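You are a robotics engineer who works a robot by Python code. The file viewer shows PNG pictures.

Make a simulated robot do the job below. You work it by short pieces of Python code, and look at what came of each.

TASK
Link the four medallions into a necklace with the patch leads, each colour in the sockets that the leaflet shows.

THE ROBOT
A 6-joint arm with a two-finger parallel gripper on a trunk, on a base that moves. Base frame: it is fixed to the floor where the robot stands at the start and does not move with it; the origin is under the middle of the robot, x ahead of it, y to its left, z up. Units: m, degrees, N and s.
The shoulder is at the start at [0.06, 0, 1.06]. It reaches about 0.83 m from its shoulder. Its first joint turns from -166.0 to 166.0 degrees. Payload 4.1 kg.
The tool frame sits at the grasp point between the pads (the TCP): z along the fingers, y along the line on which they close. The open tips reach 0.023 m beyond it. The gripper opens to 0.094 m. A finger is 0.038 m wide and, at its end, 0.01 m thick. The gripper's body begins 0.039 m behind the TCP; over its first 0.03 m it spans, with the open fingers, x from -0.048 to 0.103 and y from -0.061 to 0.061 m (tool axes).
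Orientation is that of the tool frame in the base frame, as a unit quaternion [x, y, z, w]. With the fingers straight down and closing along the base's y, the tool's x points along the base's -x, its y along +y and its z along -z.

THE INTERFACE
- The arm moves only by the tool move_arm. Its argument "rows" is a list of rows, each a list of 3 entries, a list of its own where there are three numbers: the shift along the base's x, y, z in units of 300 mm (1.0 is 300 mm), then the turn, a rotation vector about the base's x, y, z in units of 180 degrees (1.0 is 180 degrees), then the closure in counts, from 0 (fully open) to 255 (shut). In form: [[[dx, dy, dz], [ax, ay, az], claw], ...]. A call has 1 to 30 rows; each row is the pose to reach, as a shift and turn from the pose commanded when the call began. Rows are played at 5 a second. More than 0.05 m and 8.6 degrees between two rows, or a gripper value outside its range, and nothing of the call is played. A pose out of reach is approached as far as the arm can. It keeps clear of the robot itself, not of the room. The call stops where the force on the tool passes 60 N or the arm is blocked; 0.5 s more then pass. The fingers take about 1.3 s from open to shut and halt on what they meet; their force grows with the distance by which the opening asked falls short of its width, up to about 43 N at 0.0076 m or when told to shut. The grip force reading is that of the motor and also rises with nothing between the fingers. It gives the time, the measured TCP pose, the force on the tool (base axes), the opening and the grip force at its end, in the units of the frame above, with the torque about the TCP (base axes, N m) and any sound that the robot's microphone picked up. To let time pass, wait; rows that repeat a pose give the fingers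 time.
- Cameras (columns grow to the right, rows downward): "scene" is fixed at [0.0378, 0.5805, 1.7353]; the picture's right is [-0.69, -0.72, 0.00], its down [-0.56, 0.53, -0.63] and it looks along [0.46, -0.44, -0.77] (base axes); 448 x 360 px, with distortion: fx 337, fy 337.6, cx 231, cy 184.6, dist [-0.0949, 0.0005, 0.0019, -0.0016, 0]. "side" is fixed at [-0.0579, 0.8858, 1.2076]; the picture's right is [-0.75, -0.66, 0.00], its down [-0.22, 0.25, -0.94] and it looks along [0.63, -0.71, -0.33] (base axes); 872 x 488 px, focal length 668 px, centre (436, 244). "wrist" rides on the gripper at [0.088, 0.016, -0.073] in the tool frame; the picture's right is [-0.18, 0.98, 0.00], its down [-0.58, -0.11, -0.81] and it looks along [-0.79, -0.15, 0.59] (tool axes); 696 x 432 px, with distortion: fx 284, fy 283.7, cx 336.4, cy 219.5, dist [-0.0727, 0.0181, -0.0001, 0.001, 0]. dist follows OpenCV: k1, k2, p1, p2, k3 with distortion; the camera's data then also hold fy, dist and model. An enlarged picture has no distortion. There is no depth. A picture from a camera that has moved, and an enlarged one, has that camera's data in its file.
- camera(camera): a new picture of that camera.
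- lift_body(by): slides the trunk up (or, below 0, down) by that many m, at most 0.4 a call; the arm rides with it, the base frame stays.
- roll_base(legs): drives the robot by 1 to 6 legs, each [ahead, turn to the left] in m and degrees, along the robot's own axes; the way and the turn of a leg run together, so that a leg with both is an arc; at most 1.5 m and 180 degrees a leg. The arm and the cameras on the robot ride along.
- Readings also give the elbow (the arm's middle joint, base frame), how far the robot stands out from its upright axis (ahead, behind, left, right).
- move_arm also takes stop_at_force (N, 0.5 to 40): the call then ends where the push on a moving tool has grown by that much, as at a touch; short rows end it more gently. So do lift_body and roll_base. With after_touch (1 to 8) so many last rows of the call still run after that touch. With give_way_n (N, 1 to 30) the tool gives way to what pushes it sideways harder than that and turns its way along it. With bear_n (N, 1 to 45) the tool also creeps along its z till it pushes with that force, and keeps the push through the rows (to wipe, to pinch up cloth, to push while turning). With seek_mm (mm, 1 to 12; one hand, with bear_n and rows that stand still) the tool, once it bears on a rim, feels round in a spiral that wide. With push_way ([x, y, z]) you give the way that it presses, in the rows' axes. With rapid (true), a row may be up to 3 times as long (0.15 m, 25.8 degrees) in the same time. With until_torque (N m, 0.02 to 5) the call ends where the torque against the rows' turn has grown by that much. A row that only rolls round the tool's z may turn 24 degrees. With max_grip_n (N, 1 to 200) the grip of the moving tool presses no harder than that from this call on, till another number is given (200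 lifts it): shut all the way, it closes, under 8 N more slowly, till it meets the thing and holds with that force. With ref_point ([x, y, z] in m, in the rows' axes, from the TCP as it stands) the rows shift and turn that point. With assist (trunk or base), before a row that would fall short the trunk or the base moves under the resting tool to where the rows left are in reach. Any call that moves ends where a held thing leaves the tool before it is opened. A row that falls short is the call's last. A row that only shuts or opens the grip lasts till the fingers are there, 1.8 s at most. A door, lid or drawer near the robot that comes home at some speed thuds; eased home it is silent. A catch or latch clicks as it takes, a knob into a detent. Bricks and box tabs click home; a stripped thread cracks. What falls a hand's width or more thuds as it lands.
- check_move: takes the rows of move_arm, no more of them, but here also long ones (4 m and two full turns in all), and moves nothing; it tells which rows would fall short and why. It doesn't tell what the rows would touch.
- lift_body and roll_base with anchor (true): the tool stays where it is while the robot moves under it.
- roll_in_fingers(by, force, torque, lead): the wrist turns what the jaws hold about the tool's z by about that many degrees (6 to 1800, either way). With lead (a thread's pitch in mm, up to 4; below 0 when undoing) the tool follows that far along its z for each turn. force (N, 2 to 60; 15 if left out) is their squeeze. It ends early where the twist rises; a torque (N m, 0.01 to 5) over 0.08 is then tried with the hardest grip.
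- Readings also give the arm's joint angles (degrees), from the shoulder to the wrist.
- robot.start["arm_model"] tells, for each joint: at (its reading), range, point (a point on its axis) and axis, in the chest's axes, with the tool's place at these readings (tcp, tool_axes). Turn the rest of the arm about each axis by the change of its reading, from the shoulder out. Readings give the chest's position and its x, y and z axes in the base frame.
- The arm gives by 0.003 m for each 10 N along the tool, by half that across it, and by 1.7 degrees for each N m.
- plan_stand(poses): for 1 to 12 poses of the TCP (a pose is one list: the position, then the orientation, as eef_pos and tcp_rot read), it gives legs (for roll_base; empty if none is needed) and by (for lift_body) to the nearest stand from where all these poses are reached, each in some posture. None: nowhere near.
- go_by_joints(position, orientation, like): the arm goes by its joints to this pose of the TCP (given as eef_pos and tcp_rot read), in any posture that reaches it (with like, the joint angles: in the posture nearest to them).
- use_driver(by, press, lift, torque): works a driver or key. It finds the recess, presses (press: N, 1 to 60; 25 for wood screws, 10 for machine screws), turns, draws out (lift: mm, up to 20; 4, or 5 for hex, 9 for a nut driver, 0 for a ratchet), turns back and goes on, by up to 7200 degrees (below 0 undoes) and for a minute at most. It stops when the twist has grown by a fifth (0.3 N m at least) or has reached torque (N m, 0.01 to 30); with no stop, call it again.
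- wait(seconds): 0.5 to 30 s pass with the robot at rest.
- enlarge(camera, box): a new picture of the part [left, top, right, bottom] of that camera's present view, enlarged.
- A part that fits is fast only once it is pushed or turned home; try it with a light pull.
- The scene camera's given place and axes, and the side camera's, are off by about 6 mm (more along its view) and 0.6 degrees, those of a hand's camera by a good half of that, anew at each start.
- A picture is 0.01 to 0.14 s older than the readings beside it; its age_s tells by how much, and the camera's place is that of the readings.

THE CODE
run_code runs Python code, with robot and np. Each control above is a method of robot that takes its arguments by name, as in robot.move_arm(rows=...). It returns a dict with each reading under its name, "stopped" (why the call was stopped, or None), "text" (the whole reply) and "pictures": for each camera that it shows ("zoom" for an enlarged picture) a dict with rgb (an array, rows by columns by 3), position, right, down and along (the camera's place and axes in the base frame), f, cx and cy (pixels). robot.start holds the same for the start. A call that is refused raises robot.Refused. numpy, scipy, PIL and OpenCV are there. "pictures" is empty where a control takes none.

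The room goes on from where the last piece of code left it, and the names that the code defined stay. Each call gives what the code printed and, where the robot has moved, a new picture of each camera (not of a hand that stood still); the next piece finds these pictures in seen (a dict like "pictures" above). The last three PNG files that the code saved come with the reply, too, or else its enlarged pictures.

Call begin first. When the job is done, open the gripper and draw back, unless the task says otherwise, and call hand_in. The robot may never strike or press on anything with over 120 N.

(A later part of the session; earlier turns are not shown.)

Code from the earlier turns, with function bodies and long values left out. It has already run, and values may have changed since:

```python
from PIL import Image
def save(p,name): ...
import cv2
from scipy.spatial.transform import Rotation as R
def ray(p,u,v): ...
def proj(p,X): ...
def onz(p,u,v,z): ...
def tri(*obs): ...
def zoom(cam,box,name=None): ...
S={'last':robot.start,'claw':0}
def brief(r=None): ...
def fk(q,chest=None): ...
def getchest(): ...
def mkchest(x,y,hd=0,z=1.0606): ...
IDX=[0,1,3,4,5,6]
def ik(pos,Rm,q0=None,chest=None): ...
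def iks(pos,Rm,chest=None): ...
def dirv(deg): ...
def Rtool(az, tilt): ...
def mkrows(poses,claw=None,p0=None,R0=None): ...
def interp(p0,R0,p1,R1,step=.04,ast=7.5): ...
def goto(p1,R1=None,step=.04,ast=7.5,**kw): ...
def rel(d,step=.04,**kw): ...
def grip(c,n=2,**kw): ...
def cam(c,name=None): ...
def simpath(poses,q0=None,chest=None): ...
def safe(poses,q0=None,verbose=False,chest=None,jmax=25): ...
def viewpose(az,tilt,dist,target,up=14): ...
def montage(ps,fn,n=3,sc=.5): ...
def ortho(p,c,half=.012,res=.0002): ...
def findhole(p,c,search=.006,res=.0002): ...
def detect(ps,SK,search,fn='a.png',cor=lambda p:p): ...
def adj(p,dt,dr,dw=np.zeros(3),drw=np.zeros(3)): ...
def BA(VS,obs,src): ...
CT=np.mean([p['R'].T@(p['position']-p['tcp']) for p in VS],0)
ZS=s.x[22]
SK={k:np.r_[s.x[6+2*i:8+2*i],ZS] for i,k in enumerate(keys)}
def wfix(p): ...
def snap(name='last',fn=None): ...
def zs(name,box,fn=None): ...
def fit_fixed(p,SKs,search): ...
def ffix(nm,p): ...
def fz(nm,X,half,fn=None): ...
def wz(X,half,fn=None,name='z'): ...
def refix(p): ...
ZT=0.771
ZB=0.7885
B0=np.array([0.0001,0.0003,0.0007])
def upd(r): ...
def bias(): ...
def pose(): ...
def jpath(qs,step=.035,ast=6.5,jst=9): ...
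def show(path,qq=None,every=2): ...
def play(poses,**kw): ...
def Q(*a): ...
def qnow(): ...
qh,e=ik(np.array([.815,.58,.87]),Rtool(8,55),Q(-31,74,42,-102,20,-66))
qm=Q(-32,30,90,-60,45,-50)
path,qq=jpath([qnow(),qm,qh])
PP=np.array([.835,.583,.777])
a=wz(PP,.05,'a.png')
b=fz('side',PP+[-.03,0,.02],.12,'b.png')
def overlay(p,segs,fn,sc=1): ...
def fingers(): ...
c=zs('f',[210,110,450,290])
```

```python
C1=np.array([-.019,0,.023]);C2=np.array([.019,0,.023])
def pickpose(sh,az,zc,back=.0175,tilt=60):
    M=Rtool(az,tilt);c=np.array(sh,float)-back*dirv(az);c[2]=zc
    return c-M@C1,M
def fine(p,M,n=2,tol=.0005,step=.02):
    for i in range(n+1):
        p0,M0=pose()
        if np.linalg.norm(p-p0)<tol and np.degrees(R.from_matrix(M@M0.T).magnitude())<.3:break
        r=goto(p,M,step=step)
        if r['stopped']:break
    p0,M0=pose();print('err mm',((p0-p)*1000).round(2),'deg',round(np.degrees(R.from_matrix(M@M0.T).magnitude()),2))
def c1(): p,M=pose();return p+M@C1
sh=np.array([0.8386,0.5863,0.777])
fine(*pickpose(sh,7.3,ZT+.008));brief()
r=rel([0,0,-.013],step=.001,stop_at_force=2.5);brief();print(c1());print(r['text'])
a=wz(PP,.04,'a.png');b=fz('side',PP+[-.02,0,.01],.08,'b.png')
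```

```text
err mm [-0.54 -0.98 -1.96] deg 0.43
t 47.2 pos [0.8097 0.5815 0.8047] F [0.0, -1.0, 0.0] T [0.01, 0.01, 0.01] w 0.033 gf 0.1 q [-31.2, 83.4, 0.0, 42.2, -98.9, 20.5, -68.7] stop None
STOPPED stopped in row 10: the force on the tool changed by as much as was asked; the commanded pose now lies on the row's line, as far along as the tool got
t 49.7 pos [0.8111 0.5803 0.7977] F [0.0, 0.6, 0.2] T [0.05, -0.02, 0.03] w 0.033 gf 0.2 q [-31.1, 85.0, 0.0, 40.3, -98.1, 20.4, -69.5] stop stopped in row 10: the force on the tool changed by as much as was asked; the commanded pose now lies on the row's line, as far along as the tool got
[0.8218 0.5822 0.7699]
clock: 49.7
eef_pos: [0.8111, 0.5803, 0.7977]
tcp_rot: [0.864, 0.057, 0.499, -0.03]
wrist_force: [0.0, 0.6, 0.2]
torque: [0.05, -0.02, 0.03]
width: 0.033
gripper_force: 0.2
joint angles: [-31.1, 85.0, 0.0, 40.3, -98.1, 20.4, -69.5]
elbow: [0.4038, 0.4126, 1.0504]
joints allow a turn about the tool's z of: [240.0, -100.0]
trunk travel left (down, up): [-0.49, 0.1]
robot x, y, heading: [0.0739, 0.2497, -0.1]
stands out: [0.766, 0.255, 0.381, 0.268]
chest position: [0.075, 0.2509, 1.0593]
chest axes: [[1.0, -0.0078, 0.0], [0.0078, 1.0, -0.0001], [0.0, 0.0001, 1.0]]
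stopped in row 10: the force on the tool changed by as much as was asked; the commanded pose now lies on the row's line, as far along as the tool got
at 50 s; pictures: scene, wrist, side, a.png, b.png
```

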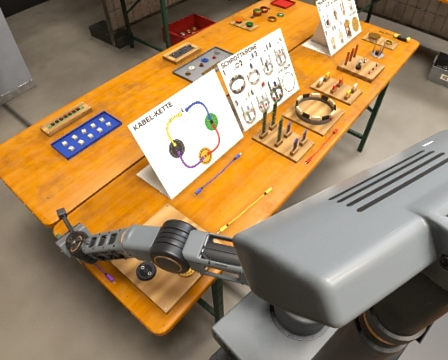

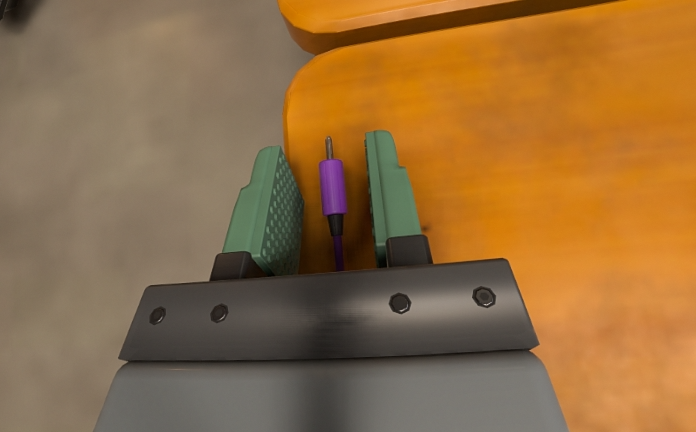

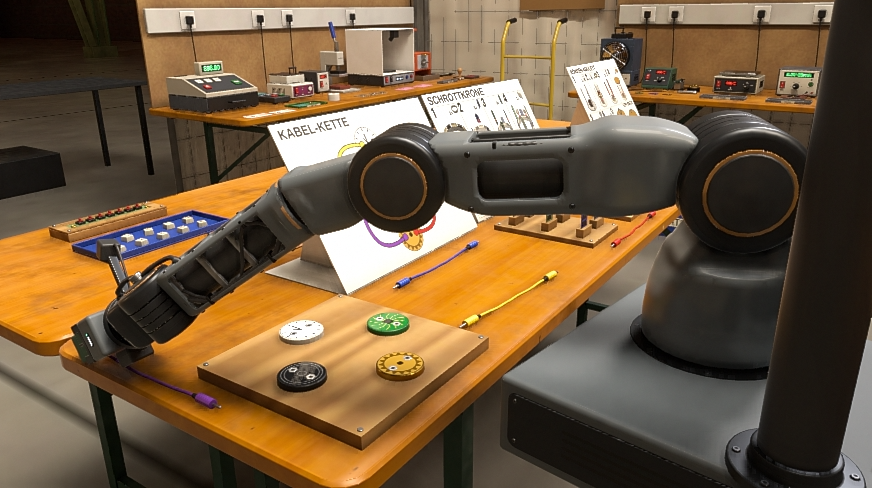

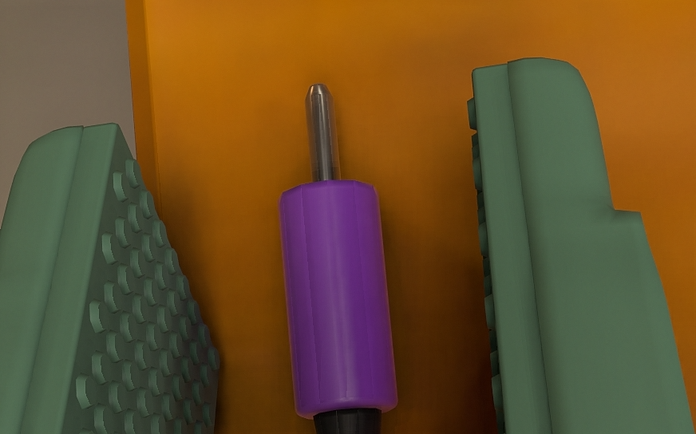

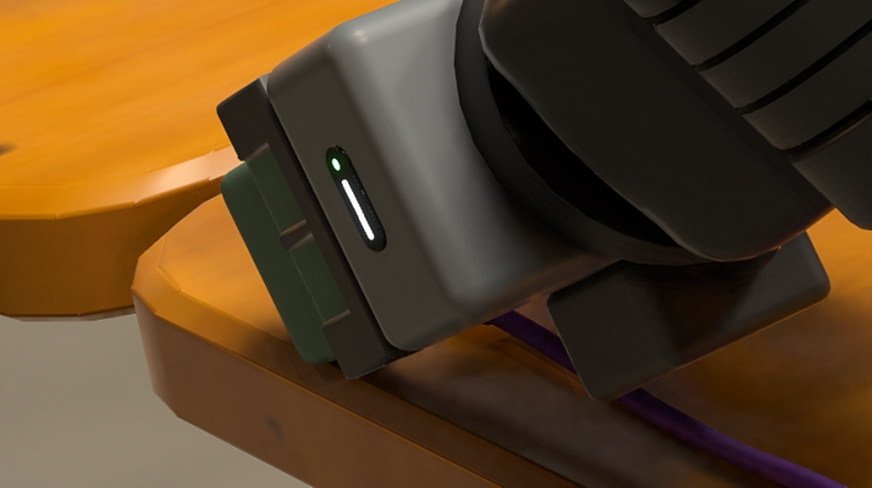

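```python
t,s_,r_=[onz(a,*uv,.7765) for uv in[(319,84),(328,189),(346,409)]]
p,M=pose();print([((M.T@(x-p))*1000).round(1) for x in(t,s_,r_)],'back',(s_-c1())@dirv(7.3))
dy=(M.T@((s_+r_)/2-p))[1]
rel(M[:,1]*dy+[0,0,.0003]);brief();print(c1())
grip(205);brief()
grip(255,n=3);brief();print(c1())
a=wz(PP,.04,'a.png')
rel([0,0,.03],step=.01);brief()
b=wz(PP+[0,0,.03],.04,'b.png');
```

```text
[array([ 2. , -1.2, 46. ]), array([-4.5, -1.3, 34.8]), array([-17.7,  -1.6,  12.1])] back 0.017446427846789826
t 50.1 pos [0.8115 0.5821 0.7991] F [0.6, 0.6, 0.3] T [0.01, -0.03, 0.01] w 0.033 gf 0.0 q [-31.3, 85.1, 0.0, 39.9, -97.2, 20.5, -70.3] stop None
[0.8215 0.5846 0.771 ]
t 51.3 pos [0.8114 0.5822 0.799 ] F [0.2, 0.1, 0.6] T [0.02, 0.02, -0.03] w 0.0183 gf 0.1 q [-31.3, 85.1, 0.0, 39.8, -97.1, 20.5, -70.4] stop None
t 52.5 pos [0.8115 0.5823 0.7989] F [0.6, 0.0, -0.1] T [0.03, -0.03, -0.06] w 0.0104 gf 43.4 q [-31.3, 85.2, 0.0, 39.7, -97.0, 20.5, -70.5] stop None
[0.8218 0.5846 0.7711]
t 53.6 pos [0.8122 0.5817 0.8286] F [0.0, -0.3, -0.7] T [-0.01, 0.01, 0.01] w 0.0104 gf 43.0 q [-31.3, 79.8, 0.0, 45.0, -96.9, 20.5, -70.7] stop None
at 54 s; pictures: scene, wrist, side, a.png, b.png
```

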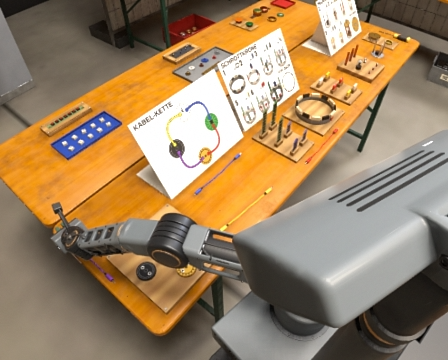

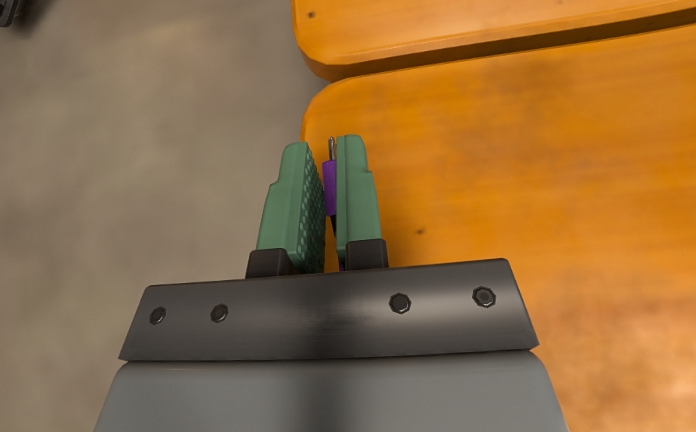

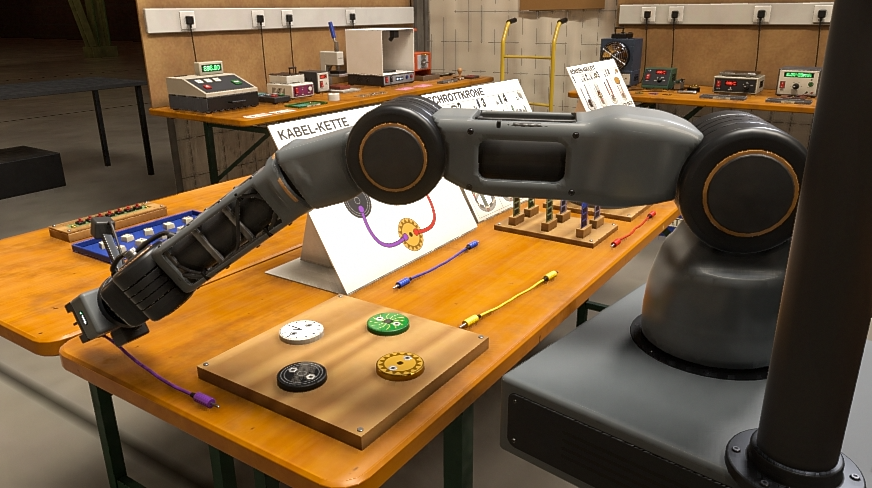

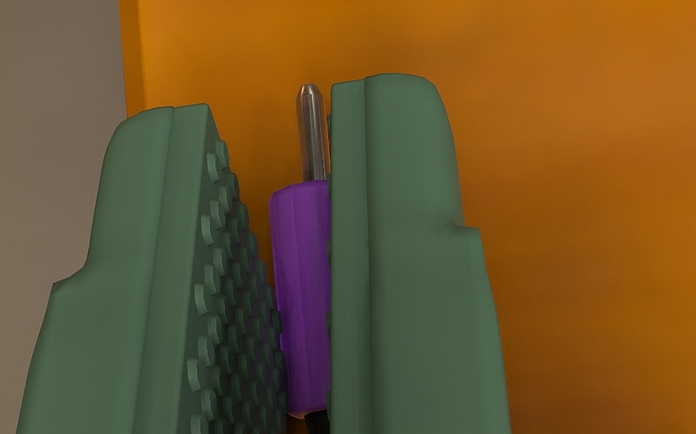

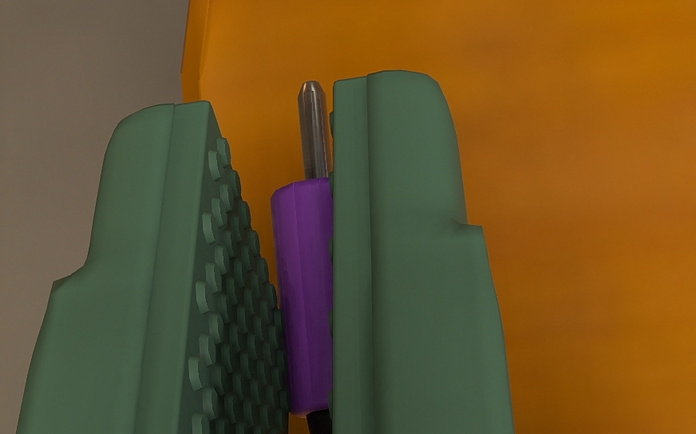

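```python
q0=qnow()
qa,e=ik(np.array([.76,.555,.93]),Rtool(0,40),q0);print(qa,e)
qb,e=ik(np.array([.64,.50,1.06]),Rtool(-30,0),Q(-25,30,70,0,80,-170));print(qb,e)
qb,e=ik(np.array([.64,.50,1.06]),Rtool(-50,0),Q(-25,30,70,0,80,-150));print(qb,e)
path,qq=jpath([q0,qa,qb],step=.02,ast=5);show(path,qq)
print(robot.check_move(rows=mkrows(path[:30]))['text'])
```

```text
[ -31.2243   57.4056    0.       61.5359  -39.2076   31.3453 -120.6023] 1.656588241374771e-09
[ -26.7375   39.5231    0.       63.4008    0.0122   77.0696 -123.713 ] 2.9429574221275475e-08
[ -26.7372   39.5235    0.       63.4002    0.0122   77.0699 -103.7133] 2.95543440746406e-08
[0.81  0.577 0.847] z [ 0.85  0.07 -0.53] cam [0.797 0.561 0.959] [-31.  77.  47. -89.  22. -78.]
[0.801 0.565 0.878] z [ 0.8   0.01 -0.59] cam [0.796 0.551 0.991] [-31.  70.  52. -72.  25. -92.]
[0.784 0.557 0.906] z [ 0.73 -0.02 -0.68] cam [0.791 0.544 1.019] [ -31.   64.   57.  -56.   28. -106.]
[0.76  0.555 0.931] z [ 0.64 -0.   -0.77] cam [0.781 0.539 1.043] [ -31.   57.   62.  -39.   31. -121.]
[0.751 0.539 0.948] z [ 0.58 -0.06 -0.81] cam [0.777 0.514 1.057] [ -31.   55.   62.  -34.   38. -118.]
[0.739 0.526 0.965] z [ 0.51 -0.09 -0.86] cam [0.769 0.492 1.07 ] [ -30.   52.   62.  -28.   44. -116.]
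[0.724 0.515 0.982] z [ 0.42 -0.11 -0.9 ] cam [0.757 0.472 1.083] [ -29.   50.   62.  -22.   51. -113.]
[0.705 0.508 1.   ] z [ 0.32 -0.1  -0.94] cam [0.742 0.455 1.094] [ -29.   47.   63.  -17.   57. -111.]
[0.685 0.503 1.018] z [ 0.22 -0.08 -0.97] cam [0.725 0.442 1.106] [ -28.   45.   63.  -11.   64. -109.]
[0.663 0.501 1.039] z [ 0.11 -0.05 -0.99] cam [0.705 0.431 1.119] [ -27.   42.   63.   -6.   71. -106.]
[0.64  0.5   1.061] z [ 0. -0. -1.] cam [0.684 0.423 1.133] [ -27.   40.   63.    0.   77. -104.]
every row is in reach
at 54 s; pictures: scene, wrist, side
```

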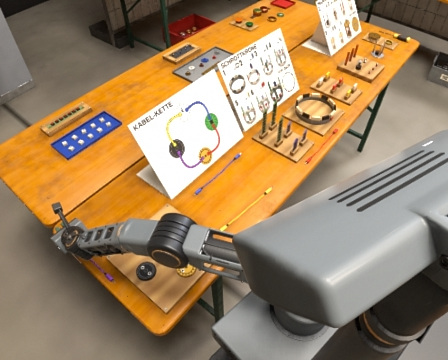

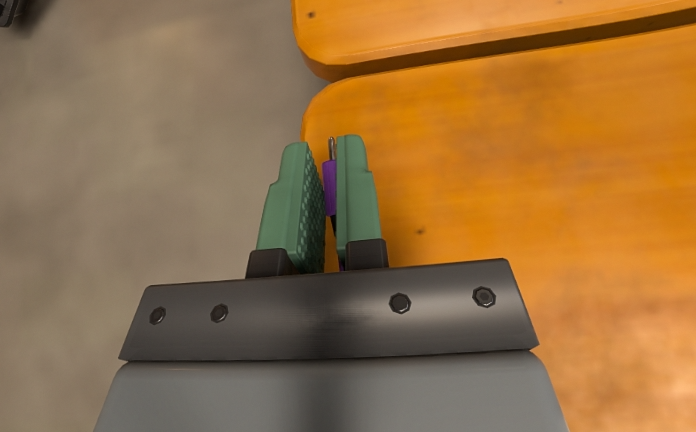

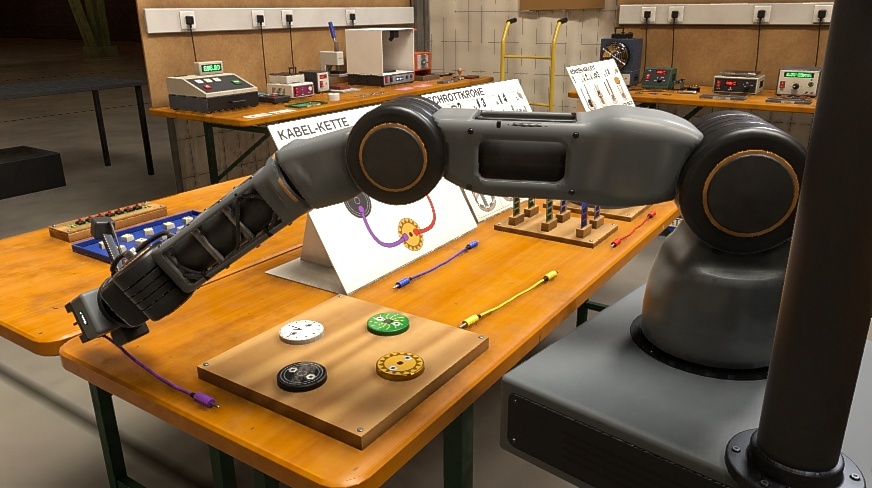

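```python
play(path);brief()
```

```text
t 58.2 pos [0.6395 0.4986 1.0615] F [0.3, 0.0, -0.4] T [-0.04, 0.03, 0.01] w 0.0104 gf 43.2 q [-26.7, 39.1, 0.0, 64.0, 0.1, 76.9, -103.6] stop None
at 58 s; pictures: scene, wrist, side
```

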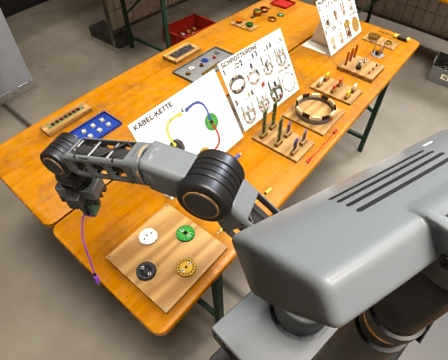

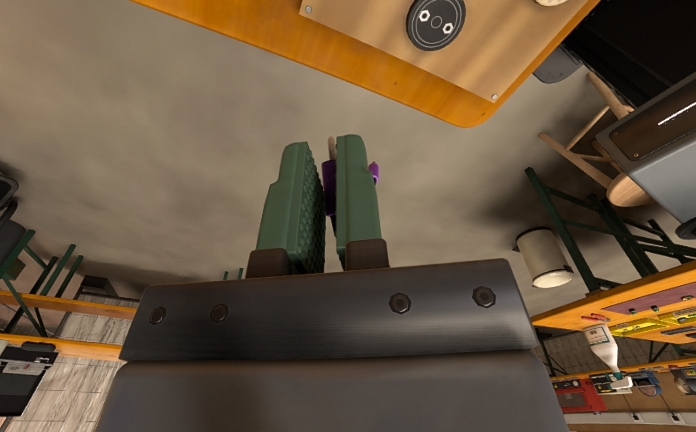

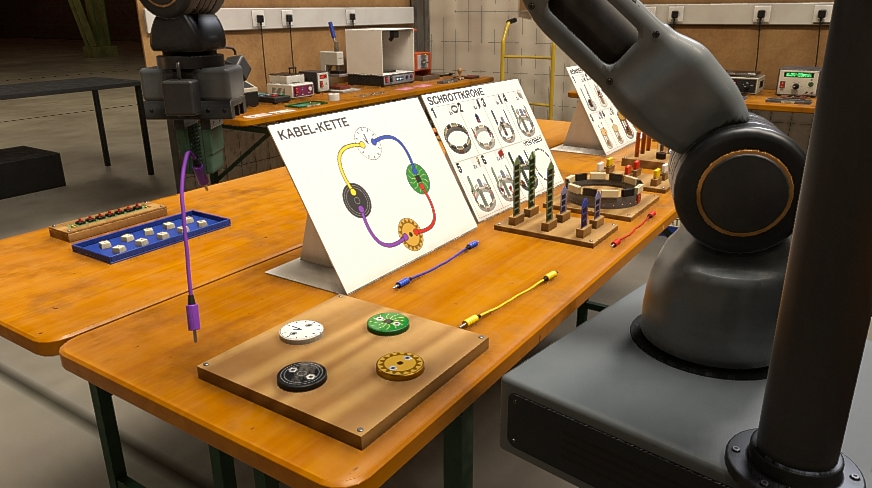

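```python
p0,M0=pose()
path=interp(p0,M0,np.array([.58,.44,1.03]),Rtool(-132,0),step=.02,ast=5);path+=interp(*path[-1],np.array([.56,.42,1.02]),Rtool(-128,-30),step=.02,ast=5)
print(safe(path));play(path);r=upd(robot.wait(seconds=2));brief()
p,M=pose();TIP0=np.array([.002,0,.046])
b=fz('side',p+M@np.array([-.01,0,.025]),.06,'b.png');a=wz(p+M@np.array([-.005,0,.03]),.035,'a.png')
```

```text
(True, array([-15.5119,  11.7894,   0.    , 117.2954,  35.5847,  31.1037,
       -64.5529]), np.float64(10.00975054251954))
t 68.5 pos [0.5614 0.4197 1.0182] F [-0.1, 0.0, -0.2] T [0.0, -0.03, -0.01] w 0.0104 gf 43.4 q [-15.3, 12.4, 0.0, 116.9, 36.1, 31.3, -65.3] stop None
at 68 s; pictures: scene, wrist, side, b.png, a.png
```

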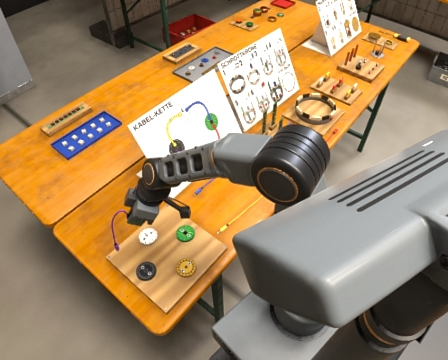

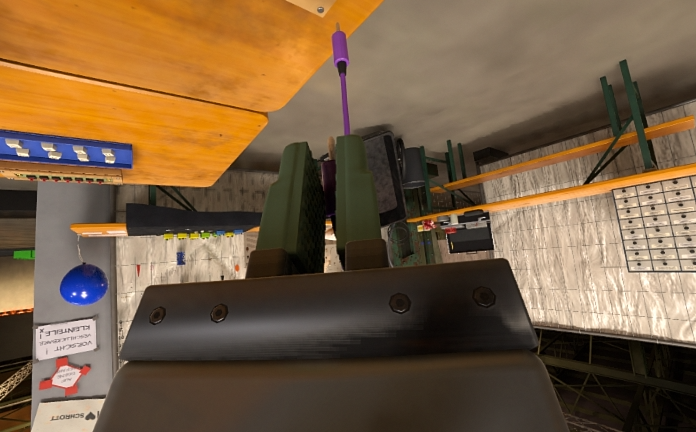

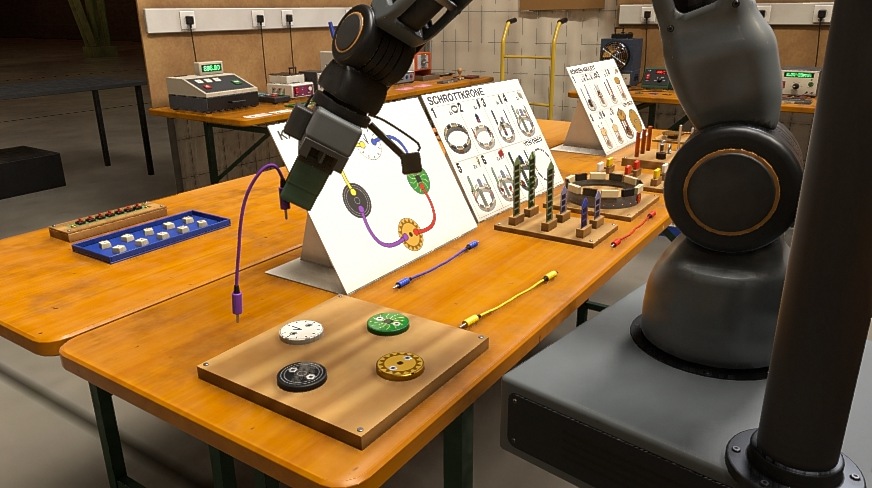

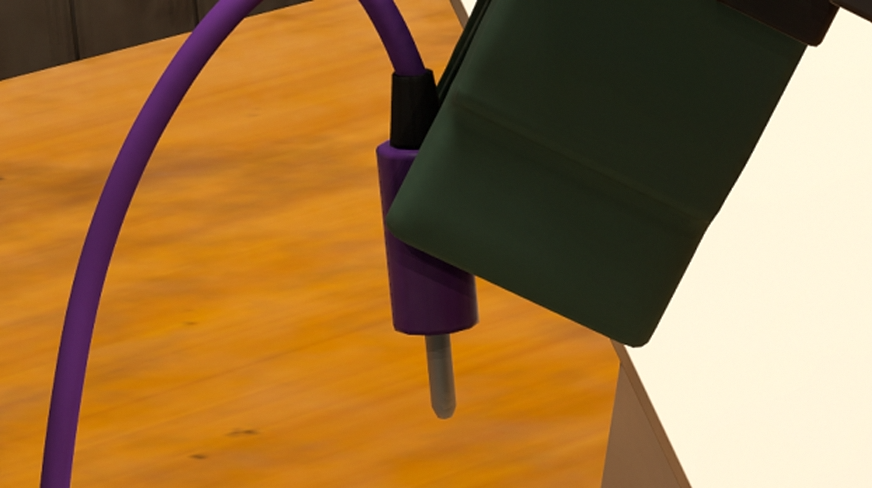

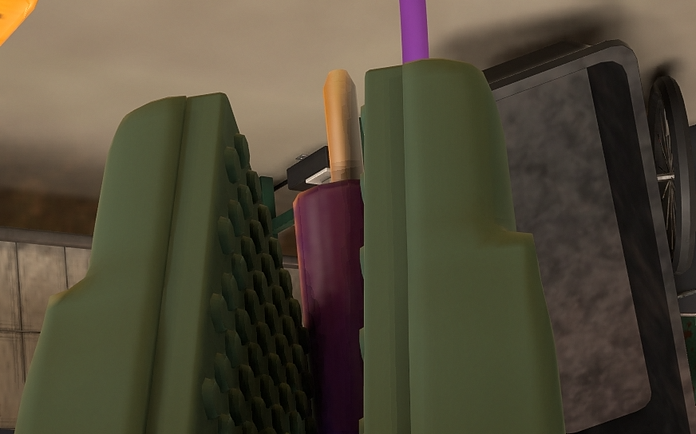

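```python
def ontool(pic,u,v,y=0):
    p,M=pose();o,d=ray(pic,u,v);o=M.T@(o-p);d=M.T@d;return o+d*(y-o[1])/d[1]
p,M=pose()
for nm,uv in[('tip',(444,417)),('pin0',(438,335)),('rel_top',(412,73))]: print(nm,ontool(b,*uv)*1000)
t=ontool(b,444,417);r_=ontool(b,412,73);print('theta',np.degrees(np.arctan2((t-r_)[0],(t-r_)[2])),np.linalg.norm(t-r_))
X,e=tri((a,338,69),(b,444,417));print(M.T@(X-p)*1000,e)
def model(tip,th):
    p,M=pose();ax=np.array([np.sin(np.radians(th)),0,np.cos(np.radians(th))]);n=np.array([ax[2],0,-ax[0]]);y=np.array([0,1.,0]);out=[]
    out.append(([p+M@tip,p+M@(tip-.05*ax)],(0,255,255)))
    for d in(.0135,.0395):
        out.append(([p+M@(tip-d*ax+.006*(np.cos(k)*n+np.sin(k)*y)) for k in np.linspace(0,2*np.pi,25)],(255,255,0)))
    return out
overlay(b,fingers()+model(TIP0,30),'b.png');overlay(a,fingers()+model(TIP0,30),'a.png')
```

```text
tip [ 0.879   0.     46.6468]
pin0 [-4.951   0.     36.2155]
rel_top [-24.0159   0.       3.9773]
theta 30.260831772035093 0.04940083443652628
[ 0.8421 -0.3588 46.679 ] [0.0001, 0.0001]
at 68 s; pictures: b.png, a.png
```

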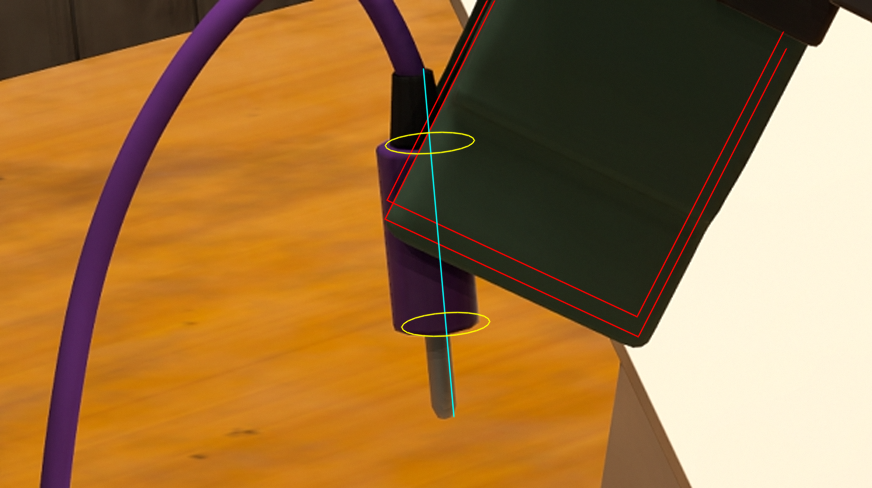

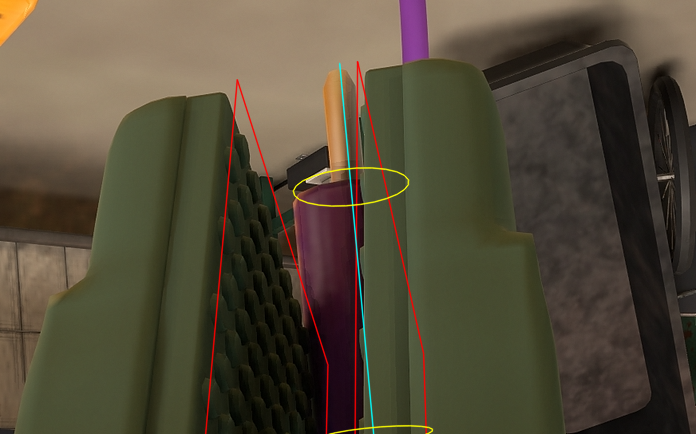

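```python
TIP=np.array([.00095,-.0003,.0466]);TH=30.2
def tippose(X,h,th=None):
    M=Rtool(h,-(TH if th is None else th));return np.array(X,float)-M@TIP,M
def tipnow(): p,M=pose();return p+M@TIP
ft=tri((ffix('side',seen['side']),238,323),(ffix('scene',seen['scene']),118,251));print(ft,ft[0]-tipnow())
start=SK['Kp']+.15*dirv(-57);start[2]=ZB+.16
p0,M0=pose()
path=interp(p0,M0,np.array([.57,.40,1.03]),Rtool(-150,-10),step=.02,ast=5)
path+=interp(*path[-1],np.array([.58,.38,1.02]),Rtool(140,-10),step=.02,ast=5)
path+=interp(*path[-1],*tippose(start,130),step=.02,ast=4)
print(safe(path));play(path);r=upd(robot.wait(seconds=2));brief()
```

```text
(array([0.6155, 0.4938, 0.8519]), [0.0006, 0.0006]) [ 0.0396  0.0563 -0.1265]
(True, array([-23.5072,  22.5526,   0.    , 108.0184, -40.5994,  47.6662,
       100.5847]), np.float64(11.639828944686506))
t 76.5 pos [0.5909 0.3521 0.988 ] F [-0.3, -1.0, -1.3] T [-0.01, 0.01, -0.03] w 0.0104 gf 43.1 q [-23.5, 22.9, 0.0, 107.8, -40.7, 47.9, 101.0] stop None
at 76 s; pictures: scene, wrist, side
```

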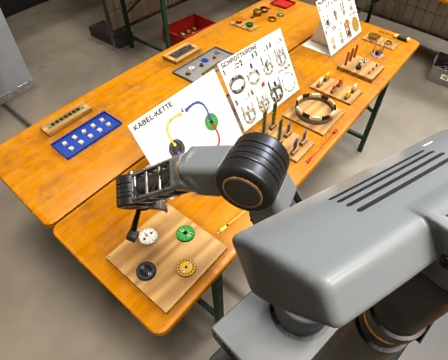

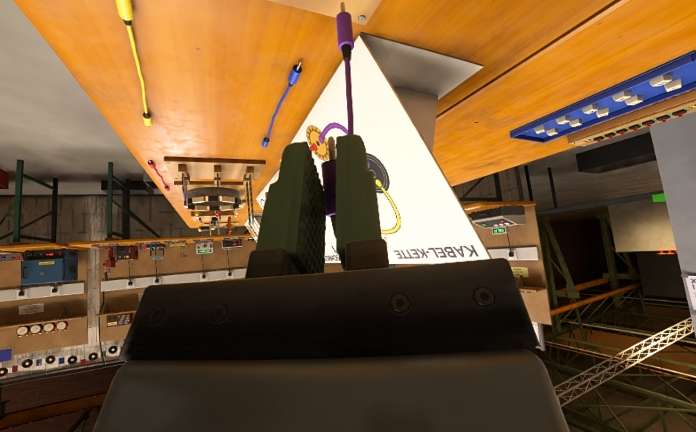

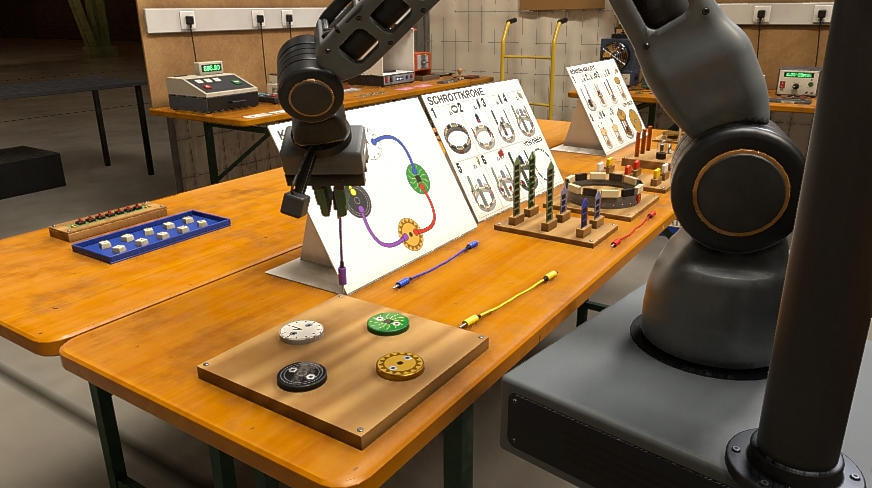

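```python
def chain(ps,step=.01,ast=4):
    cur=pose();out=[]
    for x in ps:
        out+=interp(*cur,*x,step=step,ast=ast);cur=x
    return out
def sp(k,az,s,z): X=SK[k]+s*dirv(az);X[2]=z;return X
path=chain([tippose(sp('Kp',-57,s,ZB+z),130) for s,z in[(.148,.124),(.11,.10),(.06,.06),(0,.035)]],step=.008)
print(safe(path));play(path);r=upd(robot.wait(seconds=1));brief()
b=fz('side',np.array([.58,.38,.81]),.16,'b.png')
```

```text
(True, array([-43.4696,  38.2275,   0.    , 109.3592, -45.9539,  44.3206,
       129.9892]), np.float64(1.2630251351749706))
t 84.0 pos [0.5082 0.4779 0.8654] F [-0.1, 0.2, -0.1] T [0.0, -0.06, 0.01] w 0.0104 gf 42.8 q [-43.5, 38.2, 0.0, 109.6, -46.3, 44.0, 130.5] stop None
at 84 s; pictures: scene, wrist, side, b.png
```

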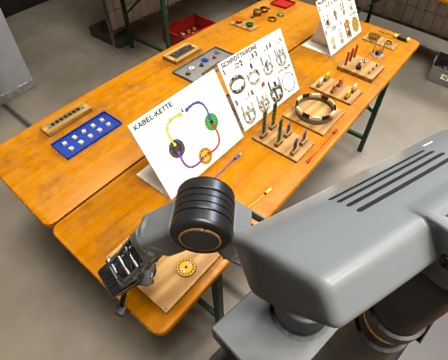

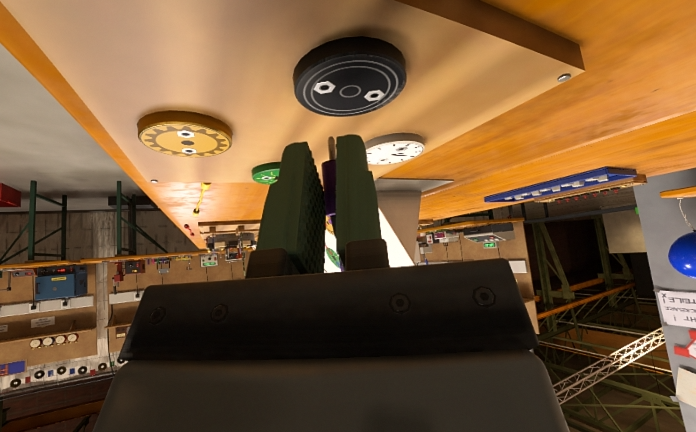

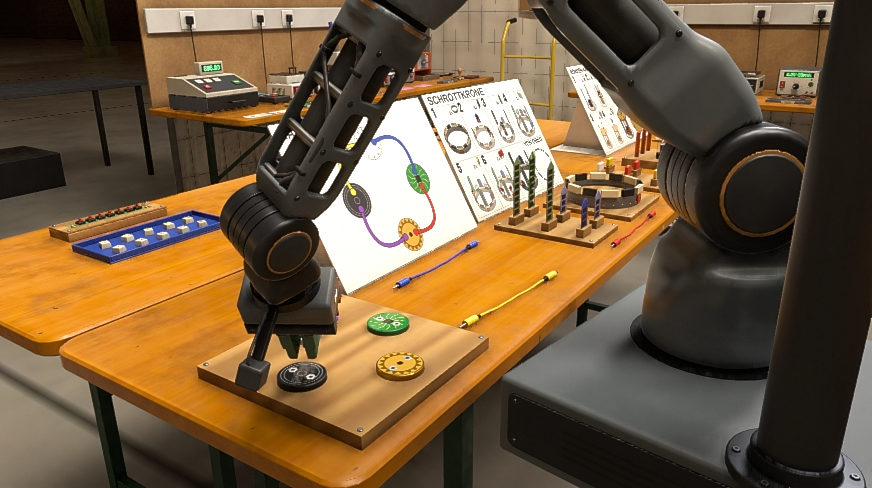

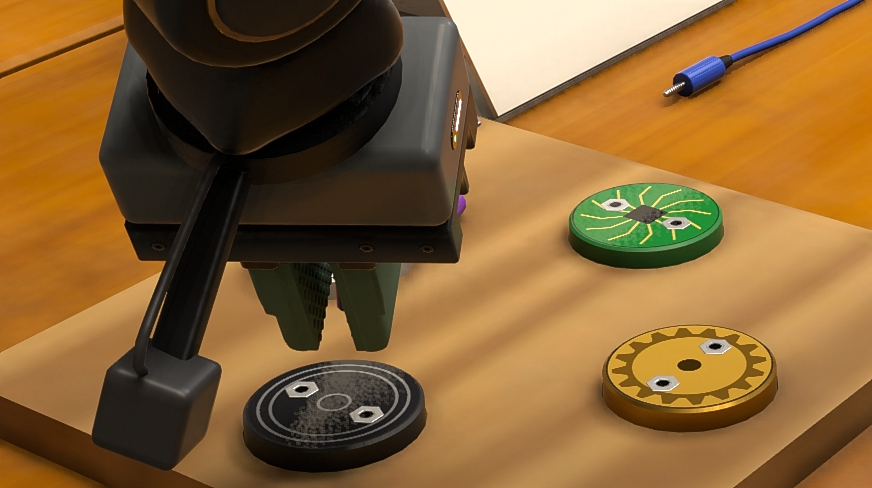

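```python
K='Kp';H=130
fine(*tippose(SK[K]+[0,0,.004],H),n=1,step=.006);upd(robot.wait(seconds=.5));brief();print((tipnow()-SK[K])*1000)
def look(K,fn='a.png',half=.02):
    a=wz(SK[K]+[0,0,.005],half)
    overlay(a,[([tipnow()],(0,255,255)),([SK[K]],(255,0,0)),([tipnow(),np.r_[tipnow()[:2],ZS]],(0,255,255))],fn,1.5)
    return a
a=look(K);b=fz('side',SK[K]+[0,0,.005],.06,'b.png')
```

```text
err mm [-0.17  0.22 -0.02] deg 0.18
t 86.2 pos [0.5078 0.4766 0.8408] F [0.3, 0.3, -0.2] T [-0.02, 0.0, -0.02] w 0.0104 gf 43.0 q [-43.5, 41.7, 0.0, 108.6, -48.0, 42.6, 132.7] stop None
[-0.1257  0.1263  3.9729]
at 86 s; pictures: scene, wrist, side, a.png, b.png
```

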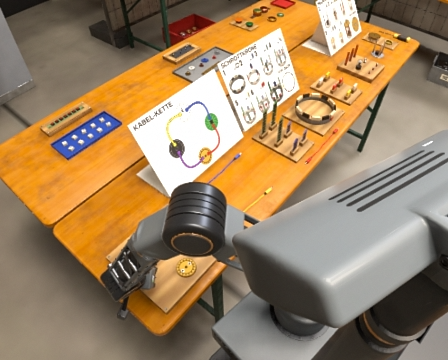

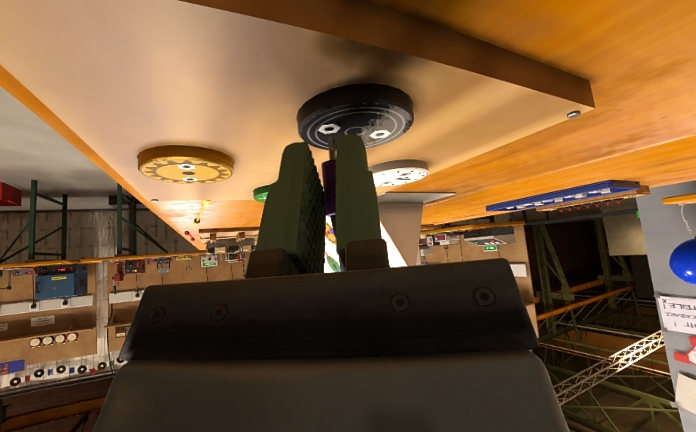

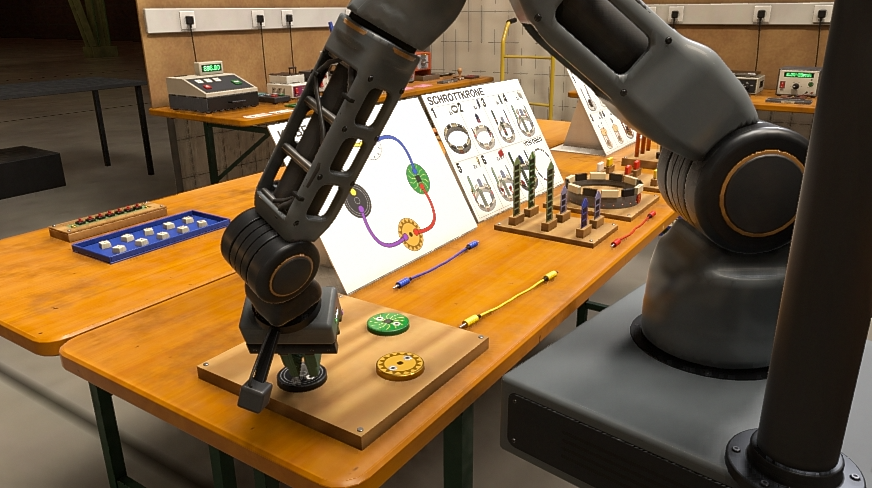

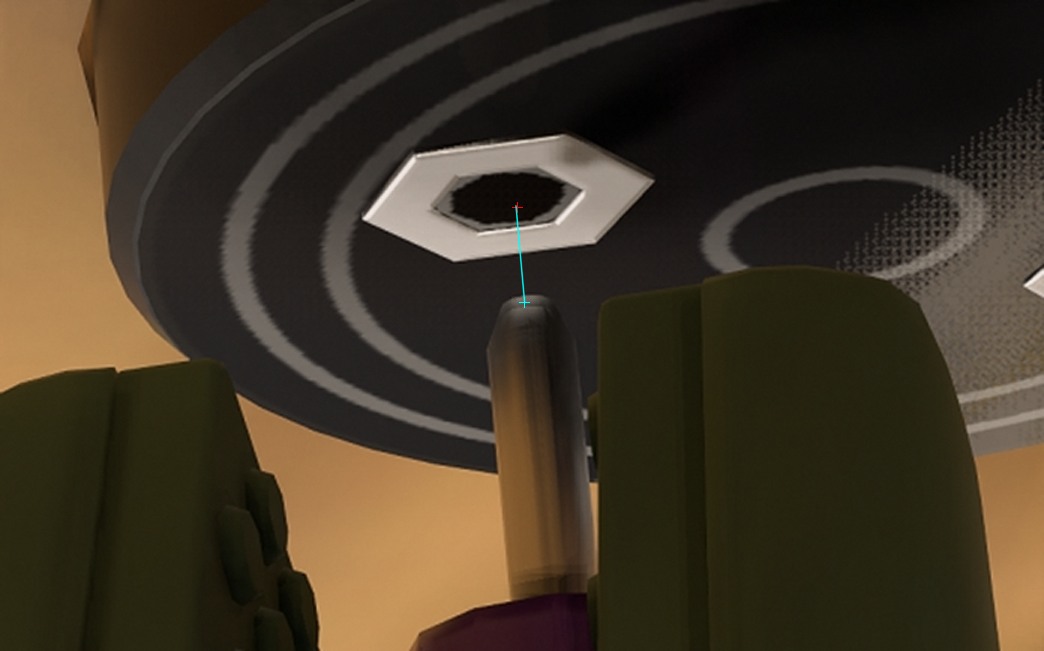

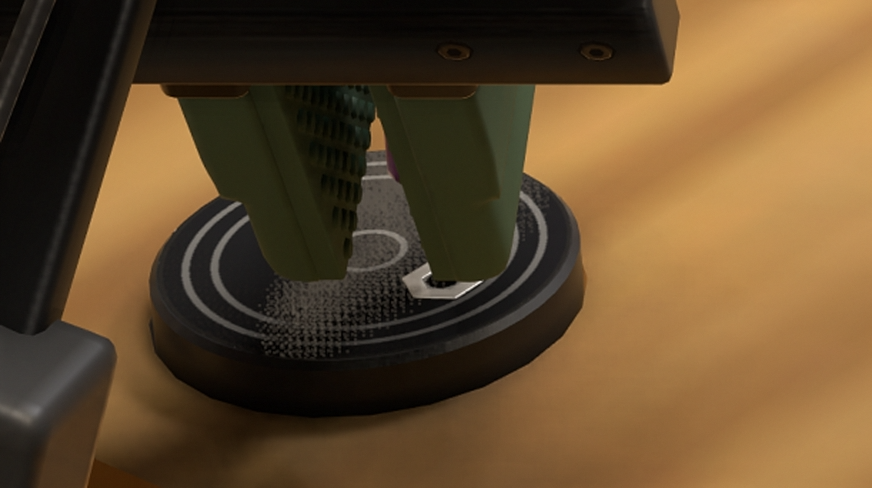

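```python
def st(K):
    r=S['last'];print('tip-sock mm',((tipnow()-SK[K])*1000).round(2),'F',r['wrist_force'],'T',r['torque'],'w',r['width'],[l for l in r['text'].split('\n') if 'sound' in l or 'click' in l or 'hear' in l])
p,M=pose()
r=rel(-0.00025*M[:,1]+[0,0,-.003],step=.001,stop_at_force=4);st(K)
r=rel([0,0,-.008],step=.001,stop_at_force=4);st(K)
a=look(K)
```

```text
tip-sock mm [0.29 0.31 1.67] F [0.7, -0.2, -0.1] T [0.0, 0.02, -0.05] w 0.0104 []
STOPPED stopped in row 8: the force on the tool changed by as much as was asked; the commanded pose now lies on the row's line, as far along as the tool got
tip-sock mm [-0.64  0.07 -5.39] F [-0.3, 0.2, 0.1] T [0.0, 0.01, 0.0] w 0.0104 []
at 90 s; pictures: scene, wrist, side, a.png
```

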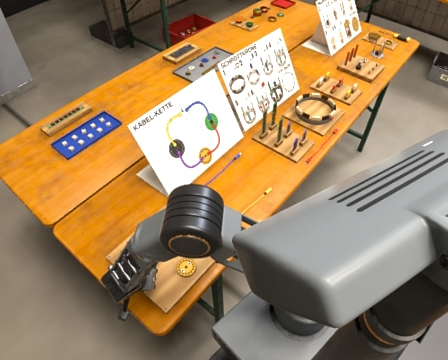

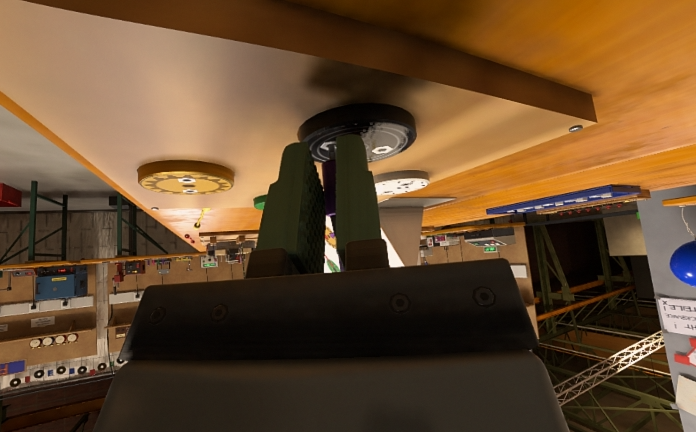

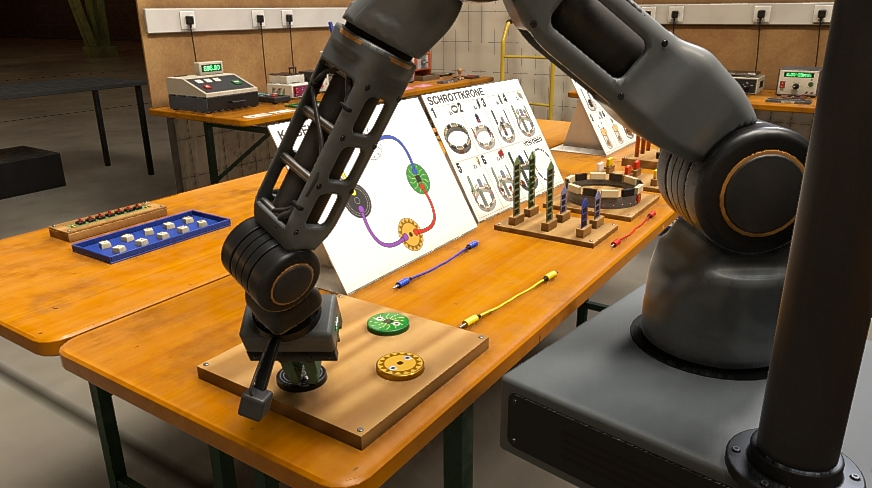

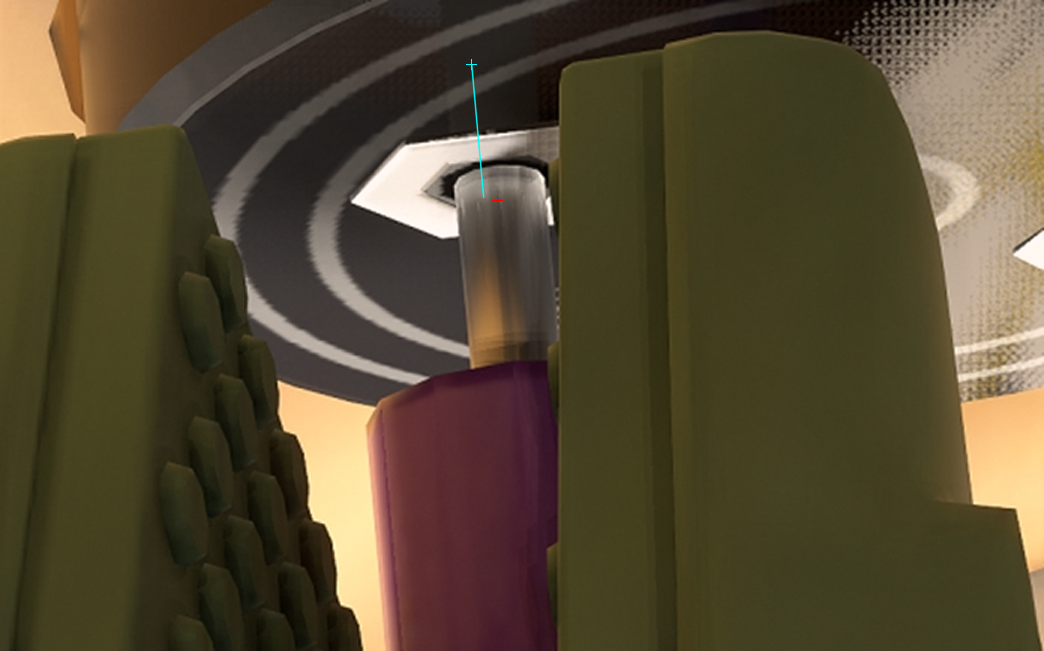

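```python
r=rel([0,0,-.011],step=.001,stop_at_force=15);st(K);print(r['text'])
a=look(K);b=fz('side',SK[K]+[0,0,.005],.06,'b.png')
```

```text
tip-sock mm [ -0.52   0.06 -12.85] F [0.1, -2.5, 8.8] T [-0.23, -0.14, -0.03] w 0.0104 []
clock: 94.6
eef_pos: [0.5091, 0.4786, 0.8242]
tcp_rot: [0.408, 0.874, -0.114, 0.24]
wrist_force: [0.1, -2.5, 8.8]
torque: [-0.23, -0.14, -0.03]
width: 0.0104
gripper_force: 42.6
joint angles: [-43.8, 44.5, 0.0, 107.7, -49.9, 42.0, 135.4]
elbow: [0.3128, 0.4187, 1.2604]
joints allow a turn about the tool's z of: [30.0, -300.0]
trunk travel left (down, up): [-0.49, 0.1]
robot x, y, heading: [0.0739, 0.2497, -0.2]
stands out: [0.47, 0.255, 0.357, 0.268]
chest position: [0.0747, 0.2507, 1.0593]
chest axes: [[1.0, -0.008, 0.0003], [0.008, 1.0, 0.0001], [-0.0003, -0.0001, 1.0]]
at 95 s; pictures: scene, wrist, side, a.png, b.png
```

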